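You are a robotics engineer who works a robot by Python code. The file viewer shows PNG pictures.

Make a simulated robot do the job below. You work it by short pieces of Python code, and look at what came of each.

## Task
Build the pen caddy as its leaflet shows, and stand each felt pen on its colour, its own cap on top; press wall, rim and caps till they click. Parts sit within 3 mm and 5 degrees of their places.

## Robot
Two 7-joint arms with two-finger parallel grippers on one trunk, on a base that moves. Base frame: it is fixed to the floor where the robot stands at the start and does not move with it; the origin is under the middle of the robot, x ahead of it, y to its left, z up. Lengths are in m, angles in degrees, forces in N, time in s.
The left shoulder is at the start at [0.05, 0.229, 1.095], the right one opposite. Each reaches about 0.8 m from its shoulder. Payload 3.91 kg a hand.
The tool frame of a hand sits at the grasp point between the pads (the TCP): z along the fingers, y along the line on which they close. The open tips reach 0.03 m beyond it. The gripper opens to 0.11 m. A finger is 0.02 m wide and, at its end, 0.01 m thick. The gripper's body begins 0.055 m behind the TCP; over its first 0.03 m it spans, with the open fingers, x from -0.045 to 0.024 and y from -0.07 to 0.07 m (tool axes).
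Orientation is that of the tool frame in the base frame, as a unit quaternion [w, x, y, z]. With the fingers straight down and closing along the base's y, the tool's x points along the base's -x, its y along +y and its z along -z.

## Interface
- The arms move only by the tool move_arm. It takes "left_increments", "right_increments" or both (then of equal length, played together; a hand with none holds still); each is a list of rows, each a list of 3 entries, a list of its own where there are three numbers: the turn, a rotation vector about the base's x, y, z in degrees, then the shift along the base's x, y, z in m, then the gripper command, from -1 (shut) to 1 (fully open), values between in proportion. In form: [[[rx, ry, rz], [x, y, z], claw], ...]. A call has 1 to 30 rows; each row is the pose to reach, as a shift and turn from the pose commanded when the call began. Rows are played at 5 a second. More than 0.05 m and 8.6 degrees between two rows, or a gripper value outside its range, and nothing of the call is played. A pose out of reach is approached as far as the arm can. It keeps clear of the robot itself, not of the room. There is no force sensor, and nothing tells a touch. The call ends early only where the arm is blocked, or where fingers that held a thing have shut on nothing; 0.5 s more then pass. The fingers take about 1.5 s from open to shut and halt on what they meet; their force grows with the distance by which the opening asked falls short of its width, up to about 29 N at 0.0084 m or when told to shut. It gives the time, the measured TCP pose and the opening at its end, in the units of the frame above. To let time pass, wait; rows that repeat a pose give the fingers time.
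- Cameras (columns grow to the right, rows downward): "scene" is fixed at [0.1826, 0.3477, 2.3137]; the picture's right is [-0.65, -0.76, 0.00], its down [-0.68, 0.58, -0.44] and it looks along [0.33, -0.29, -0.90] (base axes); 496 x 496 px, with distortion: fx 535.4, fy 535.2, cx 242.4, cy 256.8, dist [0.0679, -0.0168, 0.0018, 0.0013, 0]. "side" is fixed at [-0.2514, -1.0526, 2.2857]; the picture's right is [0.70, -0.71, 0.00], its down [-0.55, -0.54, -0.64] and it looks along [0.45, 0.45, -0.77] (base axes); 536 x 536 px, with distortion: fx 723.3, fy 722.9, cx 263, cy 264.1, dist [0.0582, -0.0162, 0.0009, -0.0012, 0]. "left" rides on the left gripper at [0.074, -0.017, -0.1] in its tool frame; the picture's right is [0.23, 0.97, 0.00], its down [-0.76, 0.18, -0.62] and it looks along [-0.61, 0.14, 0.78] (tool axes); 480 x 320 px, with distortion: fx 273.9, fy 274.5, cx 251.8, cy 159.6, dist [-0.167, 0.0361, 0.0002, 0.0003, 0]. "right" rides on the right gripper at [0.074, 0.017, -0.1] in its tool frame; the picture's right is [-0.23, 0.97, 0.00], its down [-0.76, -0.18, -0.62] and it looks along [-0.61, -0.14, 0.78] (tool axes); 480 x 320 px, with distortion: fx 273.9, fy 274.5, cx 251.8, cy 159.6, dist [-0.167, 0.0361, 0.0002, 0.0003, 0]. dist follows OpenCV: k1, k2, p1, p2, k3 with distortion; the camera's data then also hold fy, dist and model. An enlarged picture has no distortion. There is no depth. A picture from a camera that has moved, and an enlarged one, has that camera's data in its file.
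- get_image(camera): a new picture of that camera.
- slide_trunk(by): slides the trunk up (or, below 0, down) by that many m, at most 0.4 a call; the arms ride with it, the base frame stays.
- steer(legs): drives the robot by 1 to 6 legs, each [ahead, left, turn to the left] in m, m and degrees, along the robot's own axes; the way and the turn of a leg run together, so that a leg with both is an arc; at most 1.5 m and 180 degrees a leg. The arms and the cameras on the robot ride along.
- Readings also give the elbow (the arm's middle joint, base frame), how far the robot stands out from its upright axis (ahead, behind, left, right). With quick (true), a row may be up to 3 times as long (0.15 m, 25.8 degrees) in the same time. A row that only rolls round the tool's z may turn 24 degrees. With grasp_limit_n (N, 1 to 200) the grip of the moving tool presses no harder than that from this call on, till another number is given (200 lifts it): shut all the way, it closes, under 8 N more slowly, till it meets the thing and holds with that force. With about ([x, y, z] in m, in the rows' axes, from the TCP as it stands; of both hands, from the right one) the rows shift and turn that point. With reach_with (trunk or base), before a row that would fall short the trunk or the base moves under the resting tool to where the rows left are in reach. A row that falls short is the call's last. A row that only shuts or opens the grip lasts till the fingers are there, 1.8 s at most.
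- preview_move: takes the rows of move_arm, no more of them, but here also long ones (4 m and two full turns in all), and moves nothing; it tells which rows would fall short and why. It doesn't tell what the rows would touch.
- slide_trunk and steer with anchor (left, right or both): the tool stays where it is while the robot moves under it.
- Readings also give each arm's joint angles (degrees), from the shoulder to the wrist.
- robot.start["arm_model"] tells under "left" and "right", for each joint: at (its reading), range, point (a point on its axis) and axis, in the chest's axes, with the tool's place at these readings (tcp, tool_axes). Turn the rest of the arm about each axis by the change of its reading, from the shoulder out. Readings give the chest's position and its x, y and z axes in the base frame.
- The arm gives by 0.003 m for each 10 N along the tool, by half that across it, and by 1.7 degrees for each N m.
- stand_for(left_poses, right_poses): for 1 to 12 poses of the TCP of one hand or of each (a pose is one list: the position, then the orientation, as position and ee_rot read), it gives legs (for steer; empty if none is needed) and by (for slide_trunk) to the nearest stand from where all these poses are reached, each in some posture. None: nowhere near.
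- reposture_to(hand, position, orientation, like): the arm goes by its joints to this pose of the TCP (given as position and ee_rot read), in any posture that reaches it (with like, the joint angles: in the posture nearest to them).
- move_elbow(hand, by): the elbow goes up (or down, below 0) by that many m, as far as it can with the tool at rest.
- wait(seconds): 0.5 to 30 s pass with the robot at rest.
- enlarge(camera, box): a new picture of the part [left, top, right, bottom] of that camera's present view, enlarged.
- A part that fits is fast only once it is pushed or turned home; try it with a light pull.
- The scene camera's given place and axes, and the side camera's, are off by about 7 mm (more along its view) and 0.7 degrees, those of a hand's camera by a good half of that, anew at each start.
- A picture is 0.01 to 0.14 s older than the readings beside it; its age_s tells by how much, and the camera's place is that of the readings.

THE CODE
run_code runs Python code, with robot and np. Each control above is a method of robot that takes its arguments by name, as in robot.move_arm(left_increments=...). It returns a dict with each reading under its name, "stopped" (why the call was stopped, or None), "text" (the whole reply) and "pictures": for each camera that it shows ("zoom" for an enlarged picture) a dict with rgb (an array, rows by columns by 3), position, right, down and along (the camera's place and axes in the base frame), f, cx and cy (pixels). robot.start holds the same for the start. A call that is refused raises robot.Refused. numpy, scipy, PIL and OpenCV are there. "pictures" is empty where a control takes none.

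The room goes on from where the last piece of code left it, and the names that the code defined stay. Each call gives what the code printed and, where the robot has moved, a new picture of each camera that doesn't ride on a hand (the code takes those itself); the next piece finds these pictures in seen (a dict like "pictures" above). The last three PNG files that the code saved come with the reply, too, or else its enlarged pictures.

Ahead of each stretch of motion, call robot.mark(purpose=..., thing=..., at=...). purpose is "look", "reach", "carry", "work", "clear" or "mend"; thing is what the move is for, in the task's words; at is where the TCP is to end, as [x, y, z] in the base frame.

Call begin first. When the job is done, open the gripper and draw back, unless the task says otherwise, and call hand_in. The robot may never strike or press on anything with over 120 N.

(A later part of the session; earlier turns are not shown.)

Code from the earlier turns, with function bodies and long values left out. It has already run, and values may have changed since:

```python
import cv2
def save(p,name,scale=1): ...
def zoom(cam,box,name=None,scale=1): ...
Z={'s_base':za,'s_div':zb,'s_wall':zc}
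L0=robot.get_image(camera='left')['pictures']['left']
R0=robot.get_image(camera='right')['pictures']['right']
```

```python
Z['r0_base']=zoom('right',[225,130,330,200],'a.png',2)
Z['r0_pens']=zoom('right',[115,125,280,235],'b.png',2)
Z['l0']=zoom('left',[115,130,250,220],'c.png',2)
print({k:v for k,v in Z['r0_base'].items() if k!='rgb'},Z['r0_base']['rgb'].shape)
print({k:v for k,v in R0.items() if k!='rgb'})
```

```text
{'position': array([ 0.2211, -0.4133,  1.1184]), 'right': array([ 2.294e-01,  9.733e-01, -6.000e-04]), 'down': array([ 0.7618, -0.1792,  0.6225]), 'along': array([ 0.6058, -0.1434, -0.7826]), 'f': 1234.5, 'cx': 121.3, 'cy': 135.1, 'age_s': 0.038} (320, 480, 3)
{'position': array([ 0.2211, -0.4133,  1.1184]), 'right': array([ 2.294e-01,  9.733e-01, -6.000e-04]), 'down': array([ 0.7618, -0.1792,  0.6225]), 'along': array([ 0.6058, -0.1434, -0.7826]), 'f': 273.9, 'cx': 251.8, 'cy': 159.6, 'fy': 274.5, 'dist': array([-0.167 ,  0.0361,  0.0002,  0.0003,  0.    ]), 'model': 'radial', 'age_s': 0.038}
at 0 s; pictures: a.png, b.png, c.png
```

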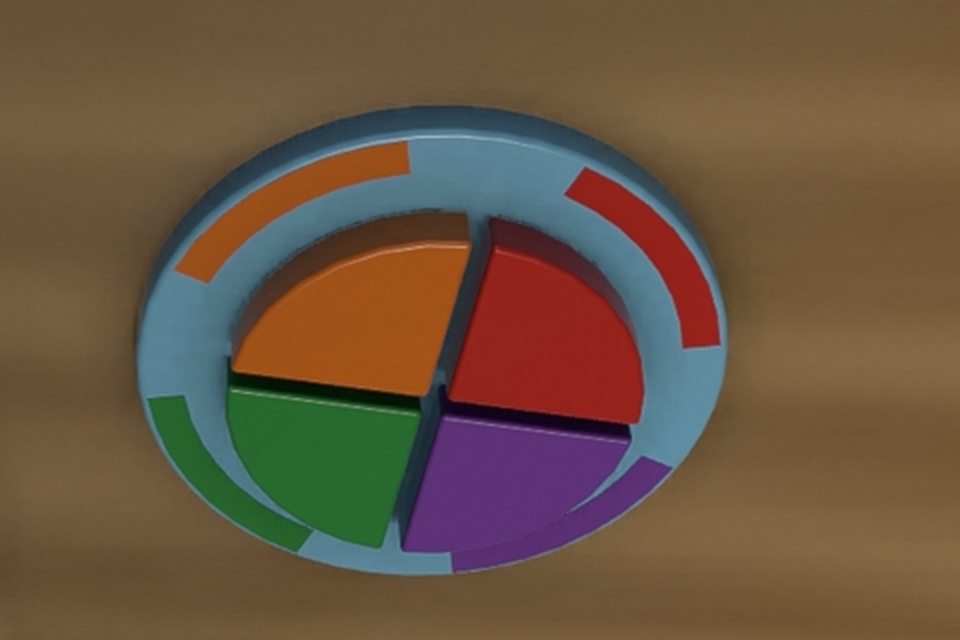

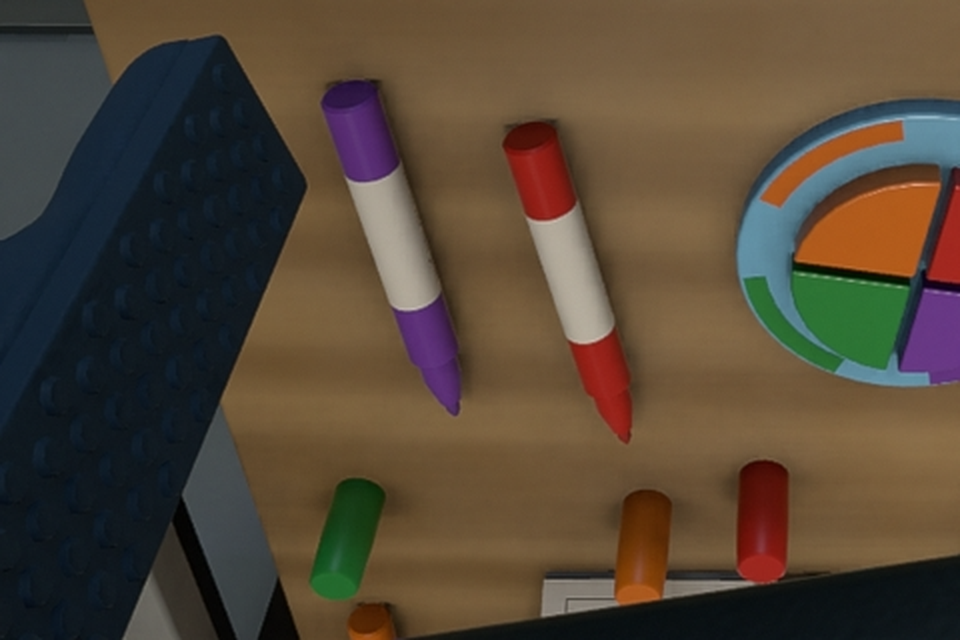

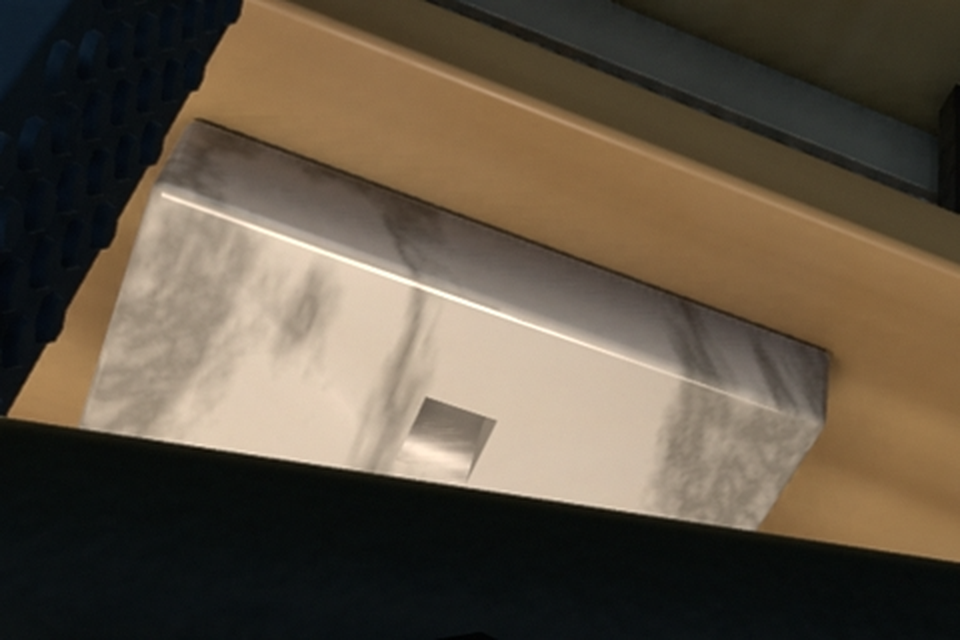

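```python
from scipy.spatial.transform import Rotation as Rot, Slerp
from scipy.optimize import least_squares
np.set_printoptions(precision=4,suppress=True,linewidth=160)
Z['s_mar']=zoom('scene',[115,300,200,385],'a.png',2)
Z['d_mar']=zoom('side',[140,135,230,225],'b.png',2)
for k in Z: Z[k]['cam']={'s':'scene','d':'side','r':'right','l':'left'}[k[0]]
CAL={c:np.zeros(6) for c in ['scene','side','left','right']}  # dt (cam axes), drot (cam axes)
def campose(p,cal=None):
    c=(cal or CAL)[p['cam']]
    R=np.array([p['right'],p['down'],p['along']],float).T
    u,_,vt=np.linalg.svd(R); R=u@vt
    return np.array(p['position'])+R@c[:3], R@Rot.from_rotvec(c[3:]).as_matrix()
def ray(p,uv,s=2,cal=None):
    o,R=campose(p,cal)
    u=(uv[0]+.5)/s-.5; v=(uv[1]+.5)/s-.5
    if 'dist' in p:
        K=np.array([[p['f'],0,p['cx']],[0,p['fy'],p['cy']],[0,0,1]])
        x,y=cv2.undistortPoints(np.array([[[u,v]]],float),K,np.array(p['dist']))[0,0]
    else: x,y=(u-p['cx'])/p['f'],(v-p['cy'])/p['f']
    d=R@np.array([x,y,1]); return o,d/np.linalg.norm(d)
def proj(p,X,s=2,cal=None):
    o,R=campose(p,cal); q=(np.asarray(X,float)-o)@R
    x=q[...,0]/q[...,2]; y=q[...,1]/q[...,2]
    fy=p.get('fy',p['f'])
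    if 'dist' in p:
        k1,k2,p1,p2,k3=p['dist']; r2=x*x+y*y; g=1+k1*r2+k2*r2*r2
        x,y=x*g+2*p1*x*y+p2*(r2+2*x*x), y*g+p1*(r2+2*y*y)+2*p2*x*y
    return (np.stack([x*p['f']+p['cx'],y*fy+p['cy']],-1)+.5)*s-.5
def tri(obs,cal=None):
    A=np.zeros((3,3));b=np.zeros(3);rs=[]
    for k,uv in obs:
        o,d=ray(Z[k],uv,cal=cal); M=np.eye(3)-np.outer(d,d); A+=M;b+=M@o; rs.append((o,M))
    X=np.linalg.solve(A,b); return X,[round(float(np.linalg.norm(M@(X-o)))*1000,1) for o,M in rs]
def onz(k,uv,z):
    o,d=ray(Z[k] if isinstance(k,str) else k,uv); return o+d*(z-o[2])/d[2]
sb,db,rb='s_base','d_base','r0_base'
OBS={
'pg_o':[(sb,(192,411)),(db,(551,318)),(rb,(453,572))],
'pr_o':[(sb,(121,551)),(db,(331,240)),(rb,(672,467))],
'pr_i':[(sb,(144,551)),(db,(333,267)),(rb,(642,456))],
'gp_o':[(sb,(295,380)),(db,(615,436)),(rb,(297,553))],
'go_o':[(sb,(460,454)),(db,(533,625)),(rb,(148,398))],
'go_i':[(sb,(442,466)),(db,(511,603)),(rb,(185,395))],
'og_o':[(sb,(506,551)),(db,(391,674)),(rb,(175,270))],
'og_i':[(sb,(482,550)),(db,(388,646)),(rb,(208,283))],
'or_o':[(sb,(440,694)),(db,(166,594)),(rb,(408,141))],
'or_i':[(sb,(425,677)),(db,(191,576)),(rb,(410,172))],
'ro_o':[(sb,(332,725)),(db,(105,470)),(rb,(585,167))],
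'ro_i':[(sb,(331,703)),(db,(137,468)),(rb,(565,194))],
'rp_o':[(sb,(165,651)),(db,(194,287)),(rb,(720,345))],
'rp_i':[(sb,(184,638)),(db,(213,308)),(rb,(683,349))],
'farTL':[('s_div',(272,506)),('d_div',(310,121))],
'farTR':[('s_div',(532,382)),('d_div',(466,316))],
'nearTL':[('s_div',(364,663)),('d_div',(140,199))],
'nearTR':[('s_div',(625,537)),('d_div',(296,396))],
'rackNL':[('s_div',(328,851)),('d_div',(98,432))],
'rackFR':[('s_div',(529,480)),('d_div',(530,574))],
'leafL':[('s_div',(270,84)),('d_div',(974,345))],
'leafR':[('s_or',(276,577)),('d_or',(172,397))],
'leaf2R':[('s_wall',(214,765)),('d_wall',(328,286))],
'post1':[('s_div',(441,45)),('d_div',(1003,429))],
'post2':[('s_div',(469,92)),('d_div',(948,459))],
'gtip':[('s_wall',(176,360)),('d_wall',(816,205))],
'rtip':[(sb,(437,189)),(db,(947,608)),('r0_pens',(627,442))],
'ptip':[(sb,(628,147)),(db,(1059,842)),('r0_pens',(455,414))],
'rcap':[(sb,(271,124)),(db,(932,304)),('r0_pens',(762,568))],
'gcap':[('s_or',(567,537)),('d_or',(224,626)),('r0_pens',(333,585))],
'pcap':[('s_pc',(327,604)),('d_pc',(397,297))],
'rend':[(sb,(748,516)),(db,(483,967)),('r0_pens',(530,137))],
'oend':[('s_or',(436,424)),('d_or',(465,589))],
}
for n,o in OBS.items(): print(n,*tri(o))
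```

```text
pg_o [ 0.5842 -0.4618  0.7731] [19.5, 8.9, 11.3]
pr_o [ 0.5654 -0.4154  0.7738] [19.4, 8.3, 11.7]
pr_i [ 0.5611 -0.4204  0.7736] [19.5, 8.7, 11.4]
gp_o [ 0.5722 -0.4909  0.7725] [19.8, 9.5, 11.0]
go_o [ 0.5257 -0.5092  0.7725] [19.7, 9.3, 11.0]
go_i [ 0.5263 -0.5024  0.7727] [19.7, 9.2, 11.1]
og_o [ 0.496  -0.4964  0.7737] [19.5, 9.0, 11.1]
og_i [ 0.5005 -0.4914  0.7736] [19.6, 8.9, 11.3]
or_o [ 0.4769 -0.4503  0.7749] [19.4, 8.3, 11.7]
or_i [ 0.4834 -0.4511  0.7749] [19.1, 8.2, 11.5]
ro_o [ 0.4893 -0.4211  0.7755] [19.3, 8.0, 11.8]
ro_i [ 0.4942 -0.4255  0.7755] [19.3, 8.0, 11.8]
rp_o [ 0.5356 -0.4029  0.7747] [18.9, 7.9, 11.6]
rp_i [ 0.5348 -0.4096  0.7748] [19.1, 8.2, 11.4]
farTL [ 0.6326 -0.1044  0.872 ] [11.3, 11.3]
farTR [ 0.615  -0.1771  0.8724] [11.7, 11.7]
nearTL [ 0.5854 -0.0935  0.872 ] [11.4, 11.4]
nearTR [ 0.5682 -0.1661  0.8721] [11.5, 11.5]
rackNL [ 0.5785 -0.08    0.7779] [11.7, 11.7]
rackFR [ 0.6225 -0.1912  0.7788] [12.0, 12.0]
leafL [ 0.7581 -0.2179  0.7775] [12.7, 12.7]
leafR [ 0.6561 -0.6225  0.7805] [14.7, 14.7]
leaf2R [ 0.8018 -0.025   0.7752] [11.6, 11.6]
post1 [ 0.7287 -0.2537  0.7987] [12.6, 12.6]
post2 [ 0.7129 -0.25    0.7976] [12.9, 12.9]
gtip [ 0.9034 -0.0937  0.78  ] [12.4, 12.4]
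rtip [ 0.59   -0.5671  0.7707] [19.9, 10.4, 10.4]
ptip [ 0.5638 -0.6188  0.7706] [20.1, 10.9, 10.1]
rcap [ 0.6268 -0.5281  0.8025] [19.5, 10.3, 10.1]
gcap [ 0.6034 -0.6722  0.8017] [19.7, 11.5, 9.3]
pcap [0.7822 0.5392 0.8074] [8.1, 8.1]
rend [ 0.4594 -0.555   0.7733] [20.2, 9.5, 11.3]
oend [ 0.6603 -0.6934  0.7846] [15.5, 15.5]
at 0 s; pictures: a.png, b.png
```

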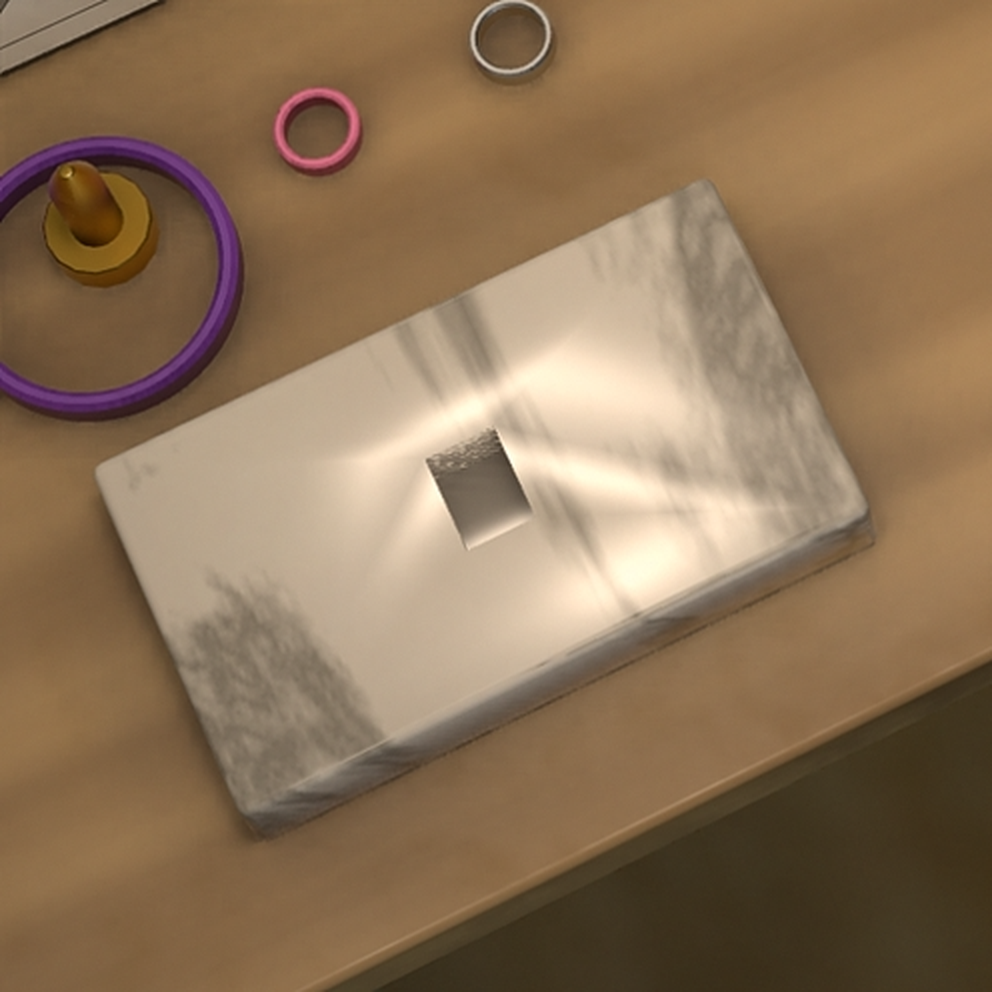

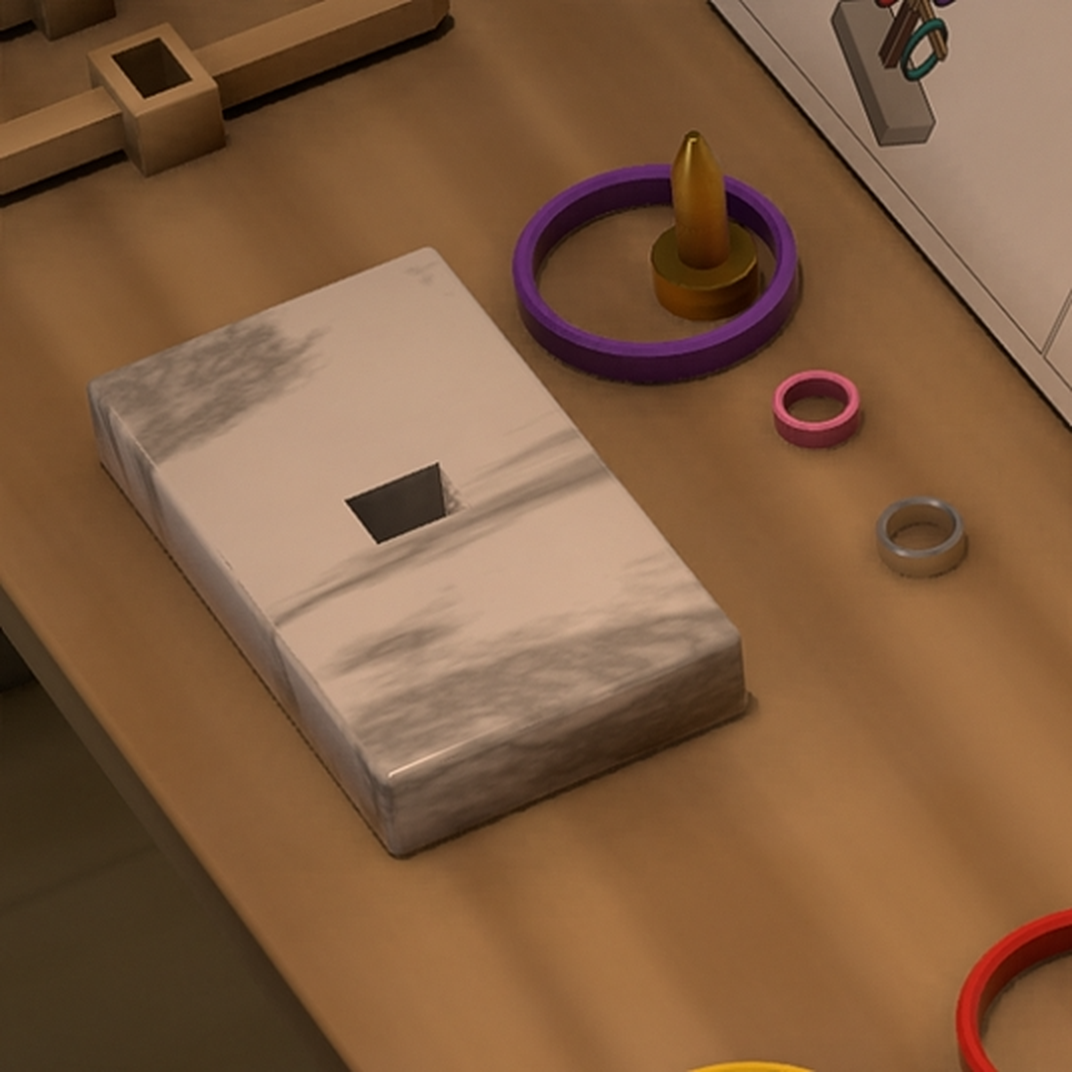

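```python
_zoom=zoom
def zoom(cam,box,name=None,scale=2,key=None):
    r=robot.enlarge(camera=cam,box=[int(round(b)) for b in box]); z=r['pictures']['zoom']; z['cam']=cam
    for k in ['left_position','left_ee_rot','right_position','right_ee_rot','left_gripper_width','right_gripper_width']:
        if k in r: z[k]=r[k]
    if name: save(z,name,scale)
    if key: Z[key]=z
    return z
z=zoom('scene',[405,225,488,308],'a.png',key='s_rh'); print(z.keys())
zoom('side',[210,300,300,390],'b.png',key='d_rh')
zoom('side',[15,95,105,185],'c.png',key='d_lh');
```

```text
dict_keys(['position', 'right', 'down', 'along', 'f', 'cx', 'cy', 'age_s', 'rgb', 'cam'])
at 0 s; pictures: a.png, b.png, c.png
```

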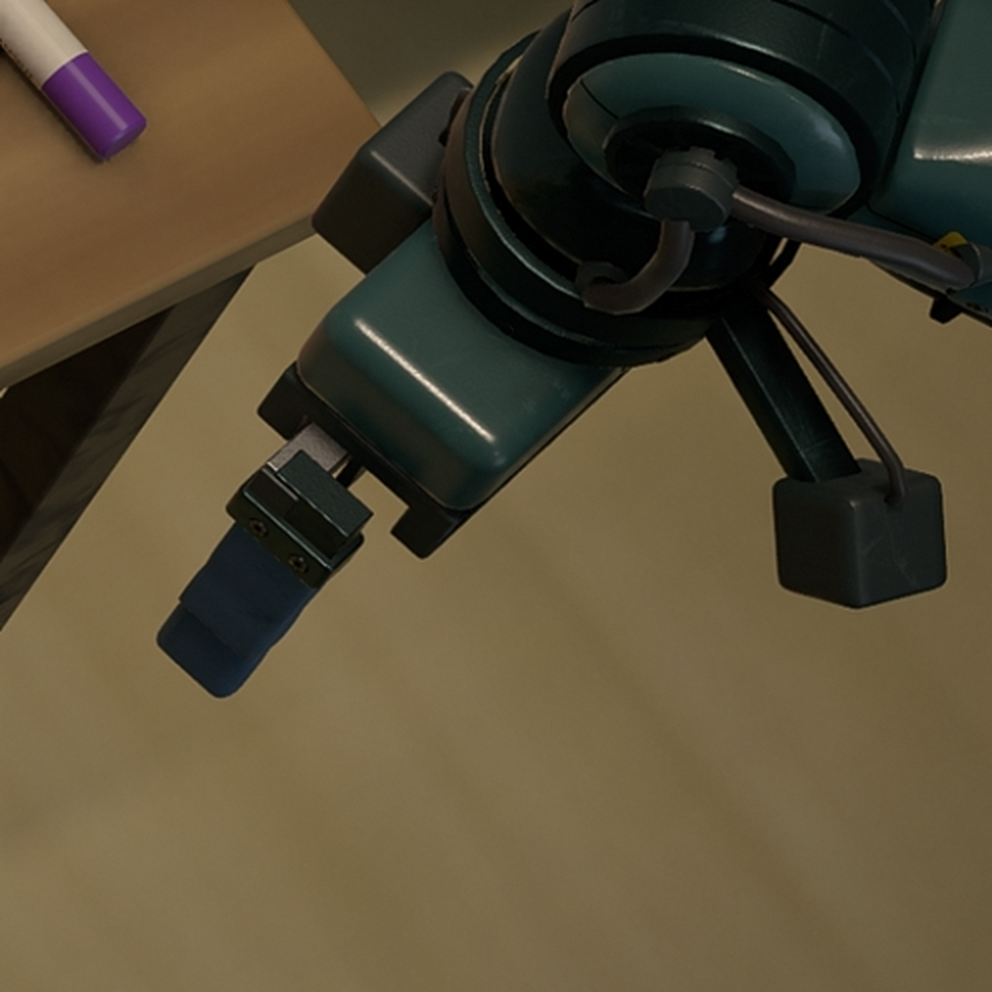

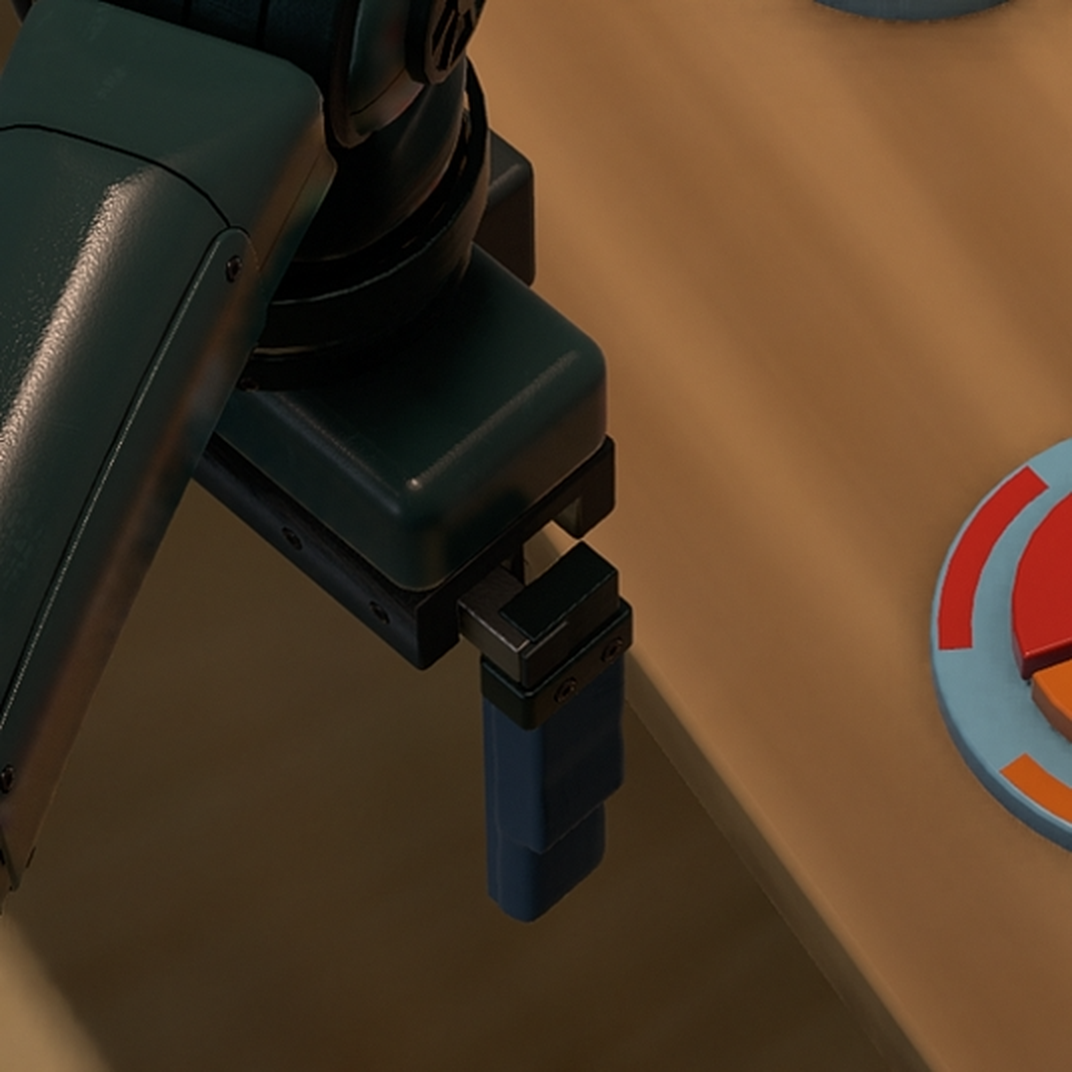

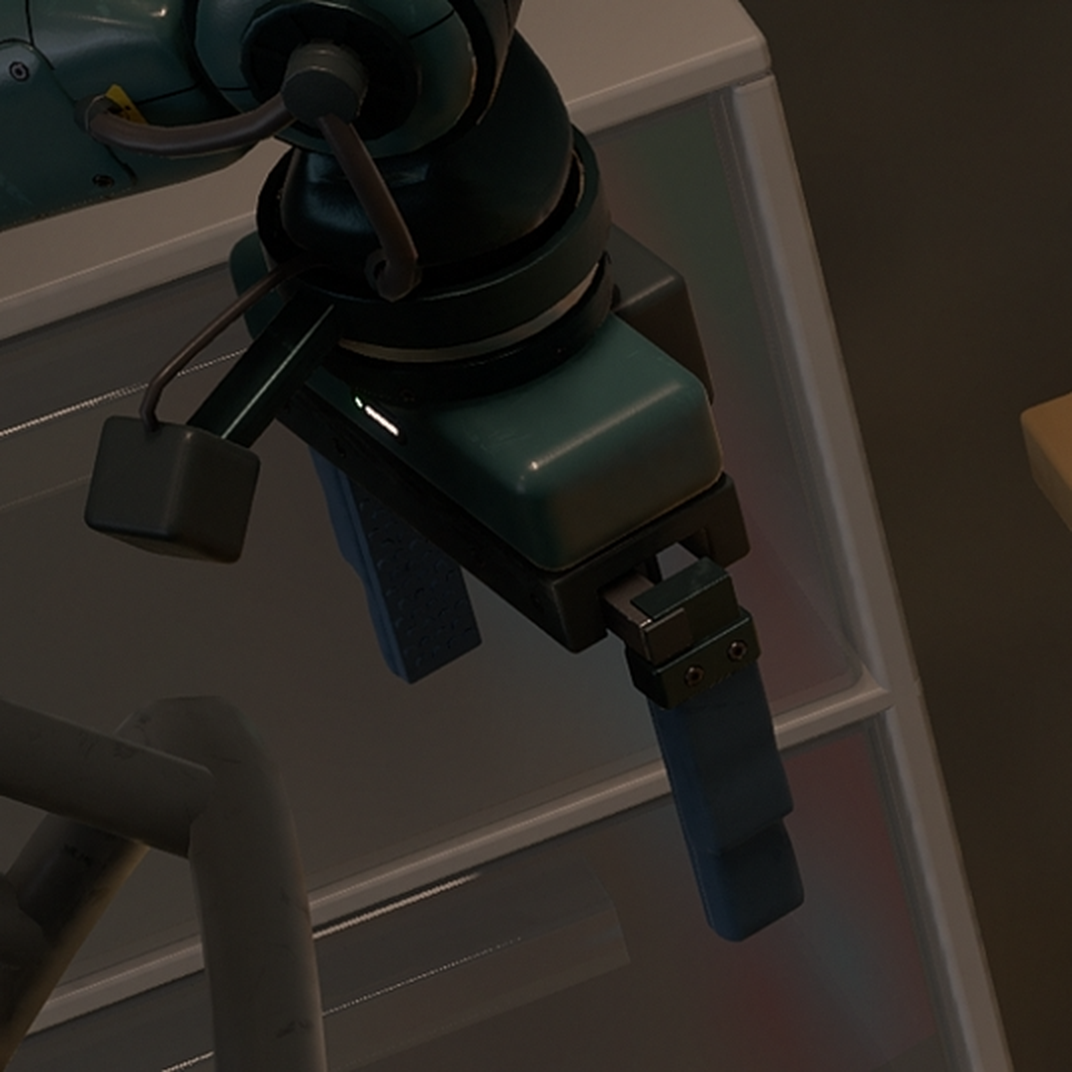

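```python
def bright(a,g=0.6): return (255*(np.asarray(a)/255.)**g).astype('uint8')
def sheet(keys,name,scale=2,g=1,cols=None):
    ims=[bright((Z[k] if isinstance(k,str) else k)['rgb'],g) for k in keys]
    save(np.concatenate(ims,0 if cols is None else 1),name,scale)
zoom('right',[80,120,200,200],key='r0_f1'); zoom('right',[320,75,440,155],key='r0_f2')
zoom('left',[75,72,195,152],key='l0_f1'); zoom('left',[310,118,430,198],key='l0_f2')
sheet(['r0_f1','r0_f2'],'a.png',g=.6); sheet(['l0_f1','l0_f2'],'b.png',g=.6)
zoom('scene',[155,380,238,463],key='s_lh'); sheet(['s_lh'],'c.png',g=.6)
```

```text
at 0 s; pictures: a.png, b.png, c.png
```

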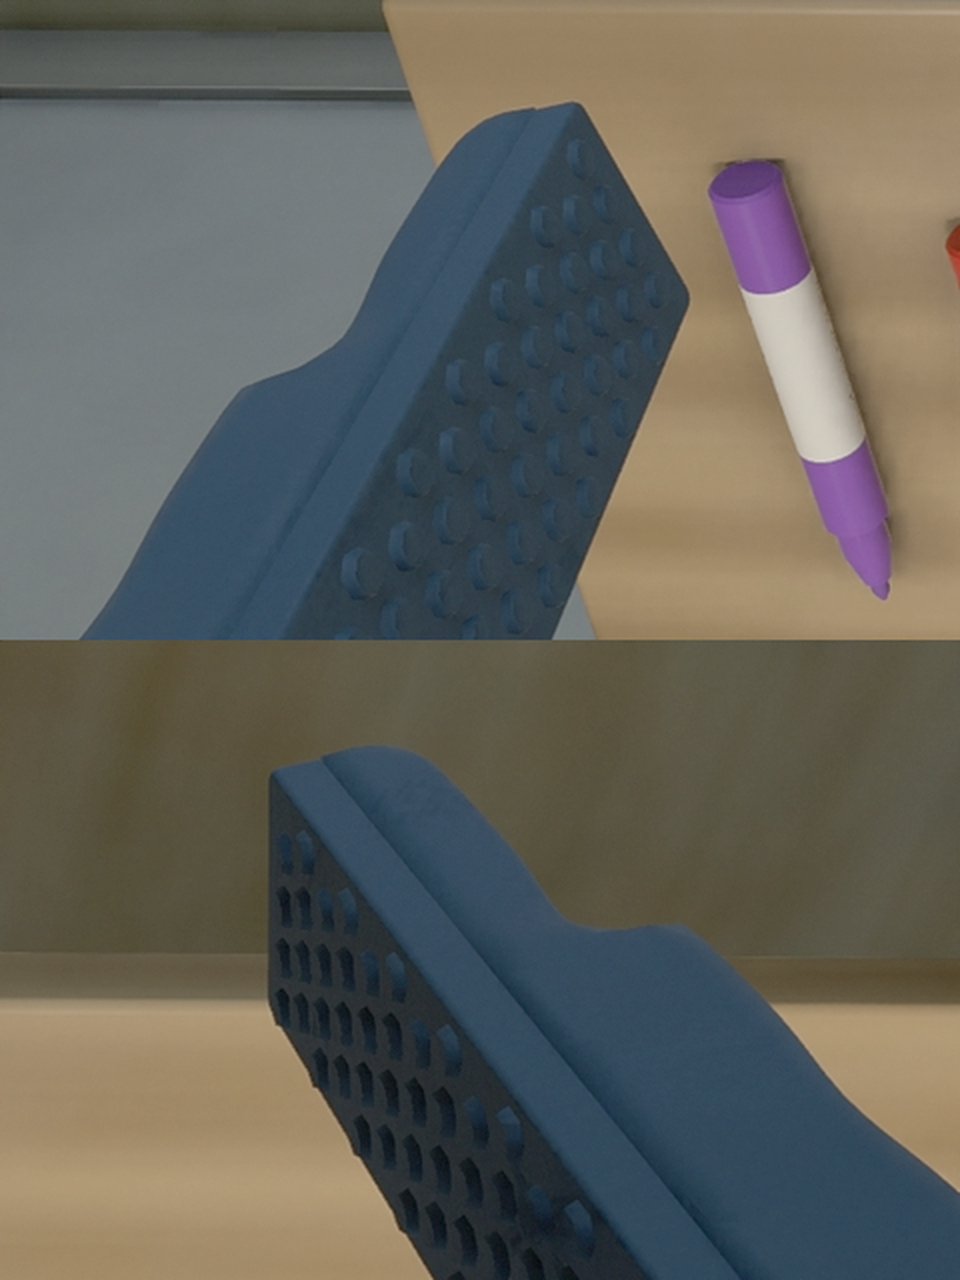

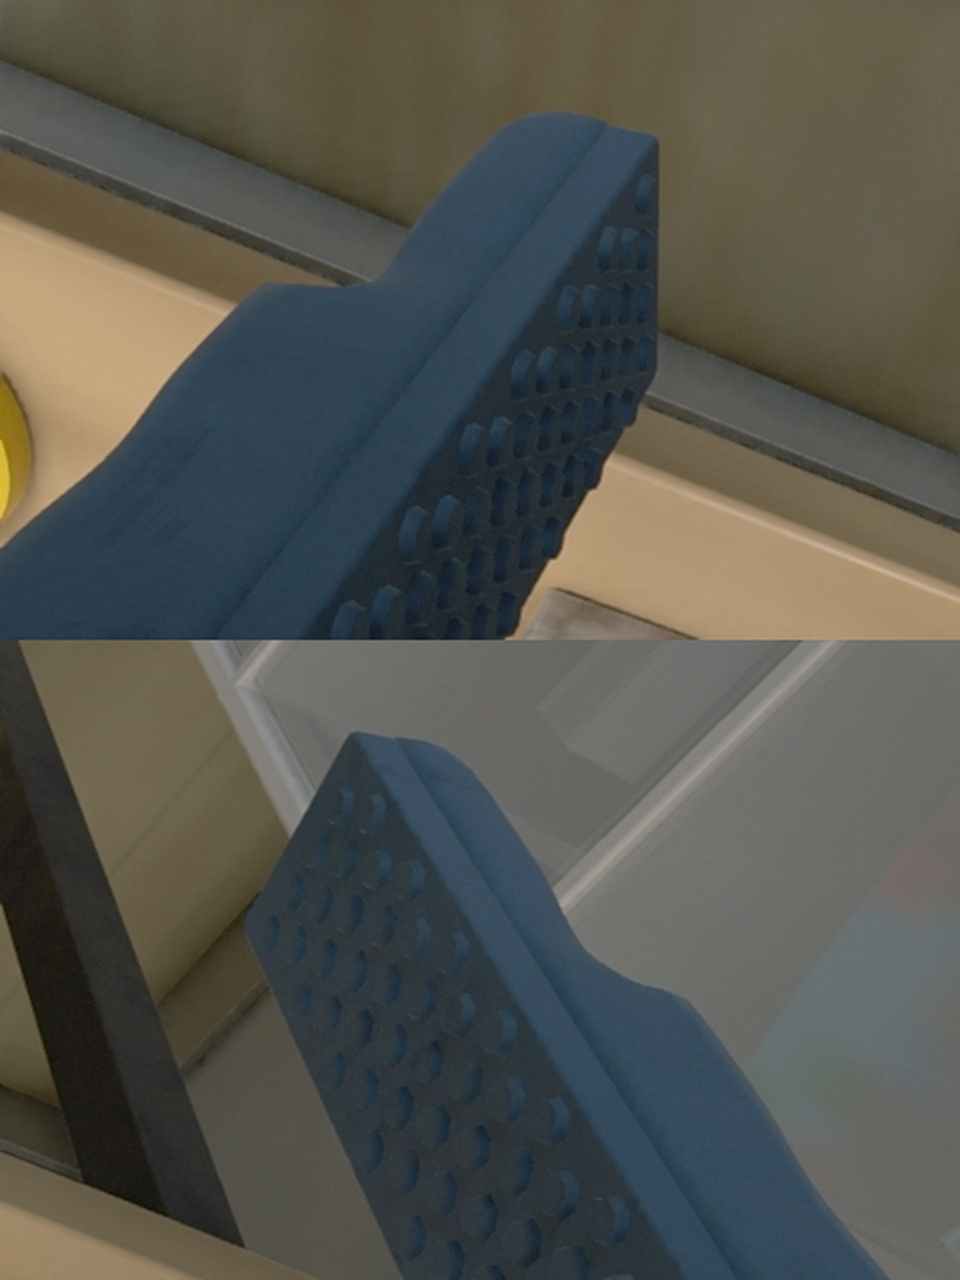

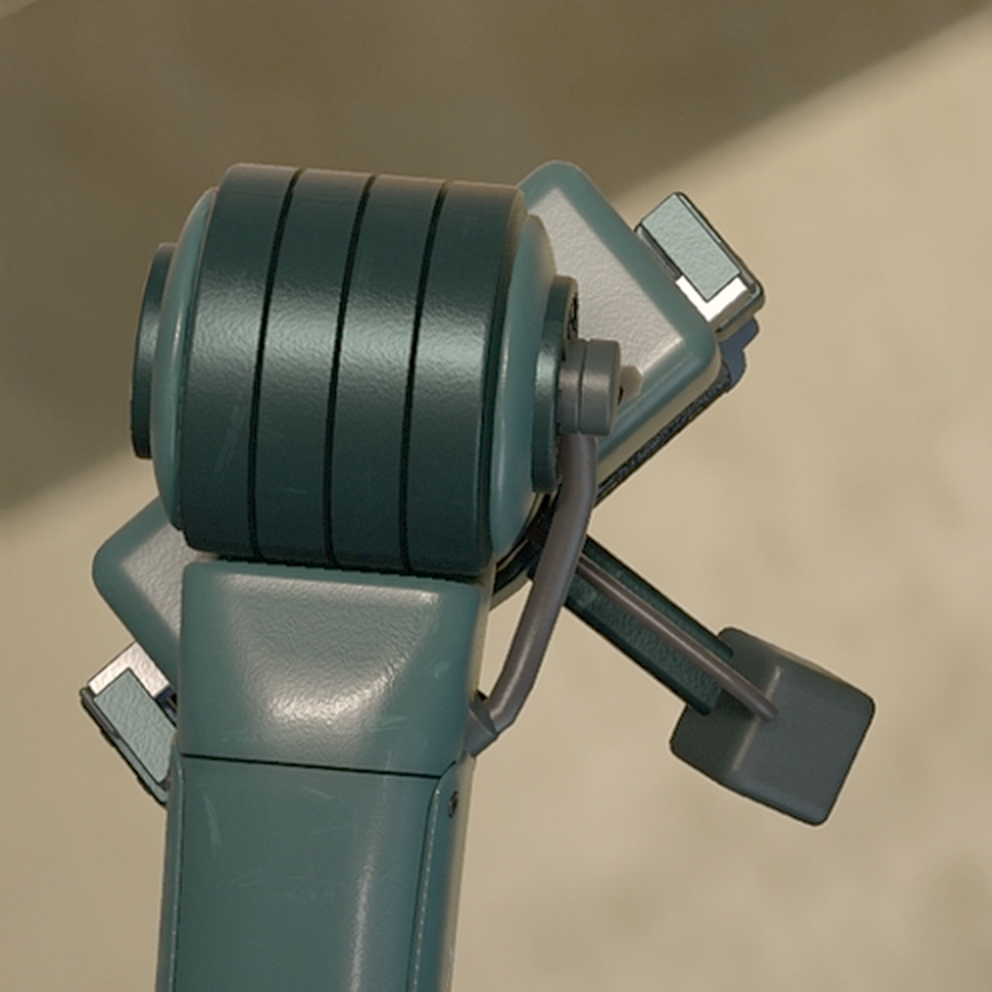

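```python
def q2R(q): return Rot.from_quat([q[1],q[2],q[3],q[0]]).as_matrix()
def R2q(R): q=Rot.from_matrix(R).as_quat(); return [float(q[3]),float(q[0]),float(q[1]),float(q[2])]
ST=dict(robot.start)
RK=['left_position','left_ee_rot','right_position','right_ee_rot','left_gripper_width','right_gripper_width']
for k in Z:
    for r in RK: Z[k][r]=ST[r]
    Z[k]['stop']=0
STOP=0
def zoom(cam,box,name=None,scale=2,key=None,g=1):
    r=robot.enlarge(camera=cam,box=[int(round(b)) for b in box]); z=r['pictures']['zoom']; z['cam']=cam
    for k in RK: z[k]=ST[k]
    z['stop']=STOP
    if name: save(bright(z['rgb'],g),name,scale)
    if key: Z[key]=z
    return z
def shot(cam,name=None,scale=2,key=None,g=1):
    z=robot.get_image(camera=cam)['pictures'][cam]; z['cam']=cam
    for k in RK: z[k]=ST[k]
    z['stop']=STOP
    if name: save(bright(z['rgb'],g),name,scale)
    if key: Z[key]=z
    return z
def t2w(p,h,x): return np.array(p[h+'_position'])+q2R(p[h+'_ee_rot'])@np.asarray(x,float)
OBS.update({
'hNL':[('s_mar',(468,550)),('d_mar',(345,500)),('l0',(496,421))],
'hNR':[('s_mar',(538,517)),('d_mar',(377,544)),('l0',(427,397))],
'hFL':[('s_mar',(426,459)),('d_mar',(438,463))],
'gold':[('s_mar',(67,172)),('d_mar',(693,135))],
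'b1':[('s_pc',(567,477)),('d_pc',(533,453))],
'b2':[('s_pc',(637,483)),('d_pc',(518,495))],
'b3':[('s_pc',(786,360)),('d_pc',(632,570))],
'b4':[('s_pc',(885,374)),('d_pc',(617,631))],
})
# tool points: (picture, hand, kind, sx, sy, uv)
TOBS=[('r0_f1','right','pad',1,-1,(580,100)),('r0_f1','right','pad',-1,-1,(691,299)),
('r0_f2','right','pad',1,1,(270,131)),('r0_f2','right','pad',-1,1,(268,366)),
('l0_f1','left','pad',1,-1,(659,136)),('l0_f1','left','pad',-1,-1,(658,373)),
('l0_f2','left','pad',1,1,(353,90)),('l0_f2','left','pad',-1,1,(243,286)),
('d_lh','left','pad',1,1,(412,684)),('d_lh','left','pad',-1,1,(481,641)),
('s_rh','right','scr',-1,1,(258,526)),('s_rh','right','scr',1,1,(297,563)),
('d_rh','right','scr',1,-1,(566,690)),('d_rh','right','scr',-1,-1,(612,651)),
('d_lh','left','scr',1,-1,(694,676)),('d_lh','left','scr',-1,-1,(738,650)),
('s_lh','left','L',1,-1,(749,287)),('s_lh','left','L',-1,1,(88,683)),
('d_lh','left','L',1,-1,(645,627)),('d_rh','right','L',1,-1,(524,648)),('s_rh','right','L',-1,1,(268,465))]
TP0={'pad':([.01,.0005,.03],[.0005,.0005,.001]),'scr':([.006,.015,-.035],[.003,.01,.02]),'L':([.012,.015,-.05],[.005,.01,.02])}
SAMEZ=[[n for n in OBS if n[-2:] in('_o','_i')],['leafL','leafR','leaf2R'],['rcap','gcap','pcap'],['gtip','rtip','ptip','rend','oend'],['farTL','farTR','nearTL','nearTR'],['hNL','hNR','hFL']]
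def bundle(verbose=True):
    global CAL,PT,TP
    cams=list(CAL); names=list(OBS); kinds=list(TP0)
    x0=np.concatenate([np.concatenate([CAL[c] for c in cams])]+[TP0[k][0] for k in kinds]+[tri(OBS[n])[0] for n in names])
    def un(x):
        cal={c:x[6*i:6*i+6] for i,c in enumerate(cams)}
        tp={k:x[24+3*i:27+3*i] for i,k in enumerate(kinds)}; o=24+3*len(kinds)
        return cal,tp,{n:x[o+3*i:o+3+3*i] for i,n in enumerate(names)}
    def f(x,rep=False):
        cal,tp,pt=un(x); r=[]
        for n in names:
            for k,uv in OBS[n]:
                e=proj(Z[k],pt[n],cal=cal)-uv; r.append(e/(1.5 if Z[k]['cam'] in('scene','side') else 3))
                if rep and np.abs(e).max()>4: print(n,k,e)
        for k,h,kind,sx,sy,uv in TOBS:
            a=tp[kind]; X=t2w(Z[k],h,[sx*a[0],sy*(Z[k][h+'_gripper_width']/2+a[1]),a[2]])
            e=proj(Z[k],X,cal=cal)-uv; r.append(e/(2.5 if Z[k]['cam'] in('scene','side') else 4))
            if rep and np.abs(e).max()>4: print(k,kind,sx,sy,e)
        for c in cams:
            s=[.005,.005,.008,.012,.012,.012] if c in('scene','side') else [.003,.003,.004,.007,.007,.007]
            r.append(cal[c]/s)
        for k in kinds: r.append((tp[k]-TP0[k][0])/TP0[k][1])
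        for g in SAMEZ:
            z=np.array([pt[n][2] for n in g]); r.append((z-z.mean())/.0004)
        return np.concatenate(r)
    s=least_squares(f,x0,loss='soft_l1',x_scale=.001,max_nfev=25)
    CAL,TP,PT=un(s.x); f(s.x,True)
    if verbose:
        for c in cams: print(c,CAL[c][:3]*1000,np.degrees(CAL[c][3:]))
        print(TP)
    return s
import time; t=time.time(); s=bundle(); print(time.time()-t,s.cost)
for n in PT: print(n,PT[n])
```

```text
pr_o r0_base [-4.7005  2.8712]
or_o r0_base [-4.8169  3.682 ]
ro_o r0_base [-3.919   4.4117]
ro_i r0_base [-4.8084  4.0316]
rp_o r0_base [-5.5834  1.8588]
rp_i r0_base [-4.5386  0.8742]
rackNL s_div [5.4734 2.3227]
gcap r0_pens [ 5.6615 -1.4915]
oend d_or [8.0195 0.5067]
hNL s_mar [-4.6401  4.2324]
hNL l0 [-10.9255   1.2486]
hNR s_mar [-5.8576  5.1723]
hNR l0 [-12.4105   0.7885]
r0_f1 pad 1 -1 [ 24.8813 -54.6888]
r0_f1 pad -1 -1 [ 23.6955 -54.171 ]
r0_f2 pad 1 1 [  8.9209 -47.9113]
r0_f2 pad -1 1 [  8.6846 -44.2094]
d_lh pad 1 1 [-27.7921 -13.3452]
d_lh pad -1 1 [-25.8852 -10.3385]
s_rh scr -1 1 [ 6.5655 27.8372]
s_rh scr 1 1 [ 7.3429 26.3349]
d_rh scr 1 -1 [-48.2082  10.5591]
d_rh scr -1 -1 [-48.1379  10.3626]
d_lh scr 1 -1 [-29.432    9.1977]
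d_lh scr -1 -1 [-30.9661  10.7711]
s_lh L 1 -1 [-27.604   24.3033]
s_lh L -1 1 [-2.5371 68.7662]
d_lh L 1 -1 [ 1.29   25.6218]
d_rh L 1 -1 [-14.2726  28.4543]
s_rh L -1 1 [ 1.1159 60.8856]
scene [2.2007 6.2771 4.6796] [-0.314   0.0271  0.5166]
side [-2.691   1.7443 -5.718 ] [ 0.1868  0.2628 -0.2835]
left [-1.7866  2.7802 -1.2955] [-0.115  -0.1238 -0.0178]
right [-1.6654  4.6549 -1.5408] [-0.577  -0.4677  0.0945]
{'pad': array([ 0.0094, -0.0009,  0.0217]), 'scr': array([ 0.0054,  0.0129, -0.0474]), 'L': array([ 0.008 ,  0.0136, -0.0584])}
12.86095666885376 370.6160347656155
pg_o [ 0.5827 -0.4619  0.7748]
pr_o [ 0.5646 -0.4158  0.7747]
pr_i [ 0.5601 -0.4207  0.7747]
gp_o [ 0.5701 -0.4909  0.7749]
go_o [ 0.5238 -0.509   0.7746]
go_i [ 0.5246 -0.5023  0.7746]
og_o [ 0.4948 -0.4962  0.7746]
og_i [ 0.4992 -0.4913  0.7746]
or_o [ 0.4766 -0.4504  0.7743]
or_i [ 0.4831 -0.4511  0.7744]
ro_o [ 0.4893 -0.4211  0.7745]
ro_i [ 0.4942 -0.4256  0.7747]
rp_o [ 0.5354 -0.4032  0.7746]
rp_i [ 0.5345 -0.4098  0.7747]
farTL [ 0.6309 -0.1006  0.8675]
farTR [ 0.6132 -0.1734  0.8674]
nearTL [ 0.5836 -0.0896  0.8675]
nearTR [ 0.5662 -0.1622  0.8673]
rackNL [ 0.5765 -0.0763  0.7736]
rackFR [ 0.6208 -0.1877  0.7739]
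leafL [ 0.7565 -0.2148  0.7728]
leafR [ 0.6541 -0.6204  0.7727]
leaf2R [ 0.7999 -0.0223  0.7727]
post1 [ 0.7269 -0.2506  0.794 ]
post2 [ 0.7109 -0.2469  0.793 ]
gtip [ 0.902  -0.0912  0.7761]
rtip [ 0.5863 -0.5666  0.7754]
ptip [ 0.5601 -0.6177  0.7752]
rcap [ 0.623  -0.5278  0.8068]
gcap [ 0.5988 -0.6704  0.8068]
pcap [0.7821 0.5418 0.8066]
rend [ 0.4576 -0.5545  0.775 ]
oend [ 0.6594 -0.6926  0.7754]
hNL [0.6819 0.2536 0.7942]
hNR [0.6772 0.2358 0.7943]
hFL [0.7068 0.2465 0.7946]
gold [0.817  0.2708 0.8208]
b1 [0.7775 0.4835 0.7896]
b2 [0.7637 0.4716 0.791 ]
b3 [0.7658 0.4275 0.7902]
b4 [0.7471 0.4111 0.7905]
at 0 s; pictures: none, as the robot has not moved
```

```python
TP0={'pad':([.01,.0005,.027],[.002,.0007,.004]),'scr':([.006,.015,-.035],[.003,.01,.02]),'L':([.012,.015,-.05],[.005,.01,.02])}
def nrm(p,uv,s=2):
    u=(uv[0]+.5)/s-.5; v=(uv[1]+.5)/s-.5
    if 'dist' in p:
        K=np.array([[p['f'],0,p['cx']],[0,p['fy'],p['cy']],[0,0,1]])
        return cv2.undistortPoints(np.array([[[u,v]]],float),K,np.array(p['dist']))[0,0]
    return np.array([(u-p['cx'])/p['f'],(v-p['cy'])/p['f']])
ZERO={c:np.zeros(6) for c in CAL}
STOPC={}
def bundle(verbose=True,thr=4):
    global CAL,PT,TP,COV,STOPC
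    cams=list(CAL); names=list(OBS); kinds=list(TP0)
    rows=[(k,uv,names.index(n),None) for n in names for k,uv in OBS[n]]+[(t[0],t[5],-1,t) for t in TOBS]
    stops=sorted({(Z[r[0]]['cam'],Z[r[0]]['stop']) for r in rows if Z[r[0]]['cam'] in('left','right')})
    O=np.array([campose(Z[r[0]],ZERO)[0] for r in rows]); RR=np.array([campose(Z[r[0]],ZERO)[1] for r in rows])
    ci=np.array([cams.index(Z[r[0]]['cam']) for r in rows]); N=np.array([nrm(Z[r[0]],r[1]) for r in rows]); F=np.array([2*Z[r[0]]['f'] for r in rows])
    si=np.array([stops.index((Z[r[0]]['cam'],Z[r[0]]['stop'])) if (Z[r[0]]['cam'] in('left','right') and r[3] is None) else -1 for r in rows])
    pi=np.array([r[2] for r in rows]); nf=(pi>=0).sum()
    sig=np.array([(1.5 if Z[r[0]]['cam'] in('scene','side') else 2.5)*(1 if r[3] is None else 1.6) for r in rows])
    tP=np.array([Z[t[0]][t[1]+'_position'] for t in TOBS]); tR=np.array([q2R(Z[t[0]][t[1]+'_ee_rot']) for t in TOBS])
    tk=np.array([kinds.index(t[2]) for t in TOBS]); tS=np.array([[t[3],t[4],1] for t in TOBS]); tW=np.array([[0,Z[t[0]][t[1]+'_gripper_width']/2,0] for t in TOBS])
    x0=np.concatenate([np.concatenate([CAL[c] for c in cams])]+[TP0[k][0] for k in kinds]+[np.zeros(6*len(stops))]+[tri(OBS[n])[0] for n in names])
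    o1=24+3*len(kinds); o2=o1+6*len(stops)
    G=[np.array([names.index(n) for n in g]) for g in SAMEZ]
    ps=np.concatenate([[.005,.005,.008,.012,.012,.012] if c in('scene','side') else [.003,.003,.004,.007,.007,.007] for c in cams]+[TP0[k][1] for k in kinds]+[[.0003]*3+[.001]*3]*len(stops))
    p0=np.concatenate([np.zeros(24)]+[TP0[k][0] for k in kinds]+[np.zeros(6*len(stops))])
    W=np.ones(len(rows))
    def err(x):
        c=x[:24].reshape(4,6); tp=x[24:o1].reshape(-1,3); P=x[o2:].reshape(-1,3); sc=np.vstack([x[o1:o2].reshape(-1,6),np.zeros(6)])
        X=np.vstack([P[pi[:nf]],tP+np.einsum('nij,nj->ni',tR,(tp[tk]+tW)*tS)])
        cc=c[ci]+sc[si]
        q=np.einsum('ni,nij->nj',X-O,RR)-cc[:,:3]; q=Rot.from_rotvec(cc[:,3:]).apply(q,inverse=True)
        return (q[:,:2]/q[:,2:]-N)*F[:,None],P
    def f(x):
        e,P=err(x)
        return np.concatenate([(e*(W/sig)[:,None]).ravel(),(x[:o2]-p0)/ps]+[(P[g,2]-P[g,2].mean())/.0004 for g in G])
    x=x0
    for it in range(12):
        r=f(x); J=np.array([(f(x+1e-6*np.eye(1,len(x),i)[0])-r)/1e-6 for i in range(len(x))]).T
        x=x-np.linalg.lstsq(J,r,rcond=None)[0]
        if it>=3: W=1/np.sqrt(np.maximum(1,np.linalg.norm(err(x)[0],axis=1)/sig/1.5))
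    COV=np.sqrt(np.diag(np.linalg.inv(J.T@J)))
    CAL={c:x[6*i:6*i+6] for i,c in enumerate(cams)}; TP={k:x[24+3*i:27+3*i] for i,k in enumerate(kinds)}
    STOPC={s:x[o1+6*i:o1+6*i+6] for i,s in enumerate(stops)}
    e,P=err(x); PT=dict(zip(names,P))
    if verbose:
        for r,ee in zip(rows,e):
            if np.abs(ee).max()>thr: print('  res',names[r[2]] if r[3] is None else r[3][2:5],r[0],ee.round(1))
        for i,c in enumerate(cams): print(c,(CAL[c][:3]*1000).round(1),np.degrees(CAL[c][3:]).round(2),'+-',(COV[6*i:6*i+3]*1000).round(1),np.degrees(COV[6*i+3:6*i+6]).round(2))
        print(TP,'cost',(f(x)**2).sum(),len(r),'pt sd',COV[o2:o2+3])
bundle()
for n in PT: print(n,PT[n])
```

```text
scene [-5.9  0.5  1. ] [-0.83  0.28  0.47] +- [2.3 2.4 2.1] [0.1  0.1  0.03]
side [ 0.5  1.4 -3. ] [ 0.07 -0.05  0.03] +- [2.1 2.6 2.6] [0.09 0.08 0.05]
left [-3.2  0.9 -0.1] [0.21 0.37 0.07] +- [0.6 1.3 1.7] [0.17 0.17 0.15]
right [-1.3 -1.2  1.1] [-0.27 -0.17  0.27] +- [0.5 1.3 1.7] [0.16 0.14 0.1 ]
{'pad': array([0.0096, 0.0003, 0.0267]), 'scr': array([ 0.0055,  0.0164, -0.0507]), 'L': array([ 0.0122,  0.013 , -0.0665])} cost 49.10244221918238 4 pt sd [0.0008 0.0007 0.0023]
pg_o [ 0.5758 -0.4575  0.7703]
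pr_o [ 0.558  -0.4112  0.7702]
pr_i [ 0.5535 -0.4161  0.7701]
gp_o [ 0.5633 -0.4864  0.7703]
go_o [ 0.5171 -0.5044  0.7701]
go_i [ 0.5179 -0.4977  0.7701]
og_o [ 0.4881 -0.4916  0.7702]
og_i [ 0.4926 -0.4867  0.7702]
or_o [ 0.47   -0.4457  0.77  ]
or_i [ 0.4765 -0.4465  0.7701]
ro_o [ 0.4829 -0.4165  0.7701]
ro_i [ 0.4878 -0.421   0.7702]
rp_o [ 0.5289 -0.3986  0.7701]
rp_i [ 0.528  -0.4052  0.7702]
farTL [ 0.6266 -0.0955  0.8617]
farTR [ 0.6086 -0.1684  0.8617]
nearTL [ 0.5794 -0.0842  0.8617]
nearTR [ 0.5618 -0.1571  0.8616]
rackNL [ 0.5721 -0.0701  0.7668]
rackFR [ 0.6157 -0.1821  0.7673]
leafL [ 0.7512 -0.2098  0.7662]
leafR [ 0.6475 -0.6159  0.7662]
leaf2R [ 0.7953 -0.0165  0.7659]
post1 [ 0.7217 -0.2457  0.7874]
post2 [ 0.7058 -0.2419  0.7862]
gtip [ 0.8967 -0.086   0.7701]
rtip [ 0.5797 -0.562   0.77  ]
ptip [ 0.5533 -0.6132  0.77  ]
rcap [ 0.6164 -0.5235  0.8017]
gcap [ 0.5919 -0.6661  0.8017]
pcap [0.7785 0.5494 0.8015]
rend [ 0.4511 -0.5498  0.7701]
oend [ 0.6512 -0.6872  0.7701]
hNL [0.6768 0.259  0.7903]
hNR [0.672  0.241  0.7904]
hFL [0.7023 0.2528 0.7902]
gold [0.8134 0.2776 0.8142]
b1 [0.7741 0.4912 0.7835]
b2 [0.7604 0.4793 0.7849]
b3 [0.7624 0.435  0.784 ]
b4 [0.7435 0.4186 0.7843]
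at 0 s; pictures: none, as the robot has not moved
```

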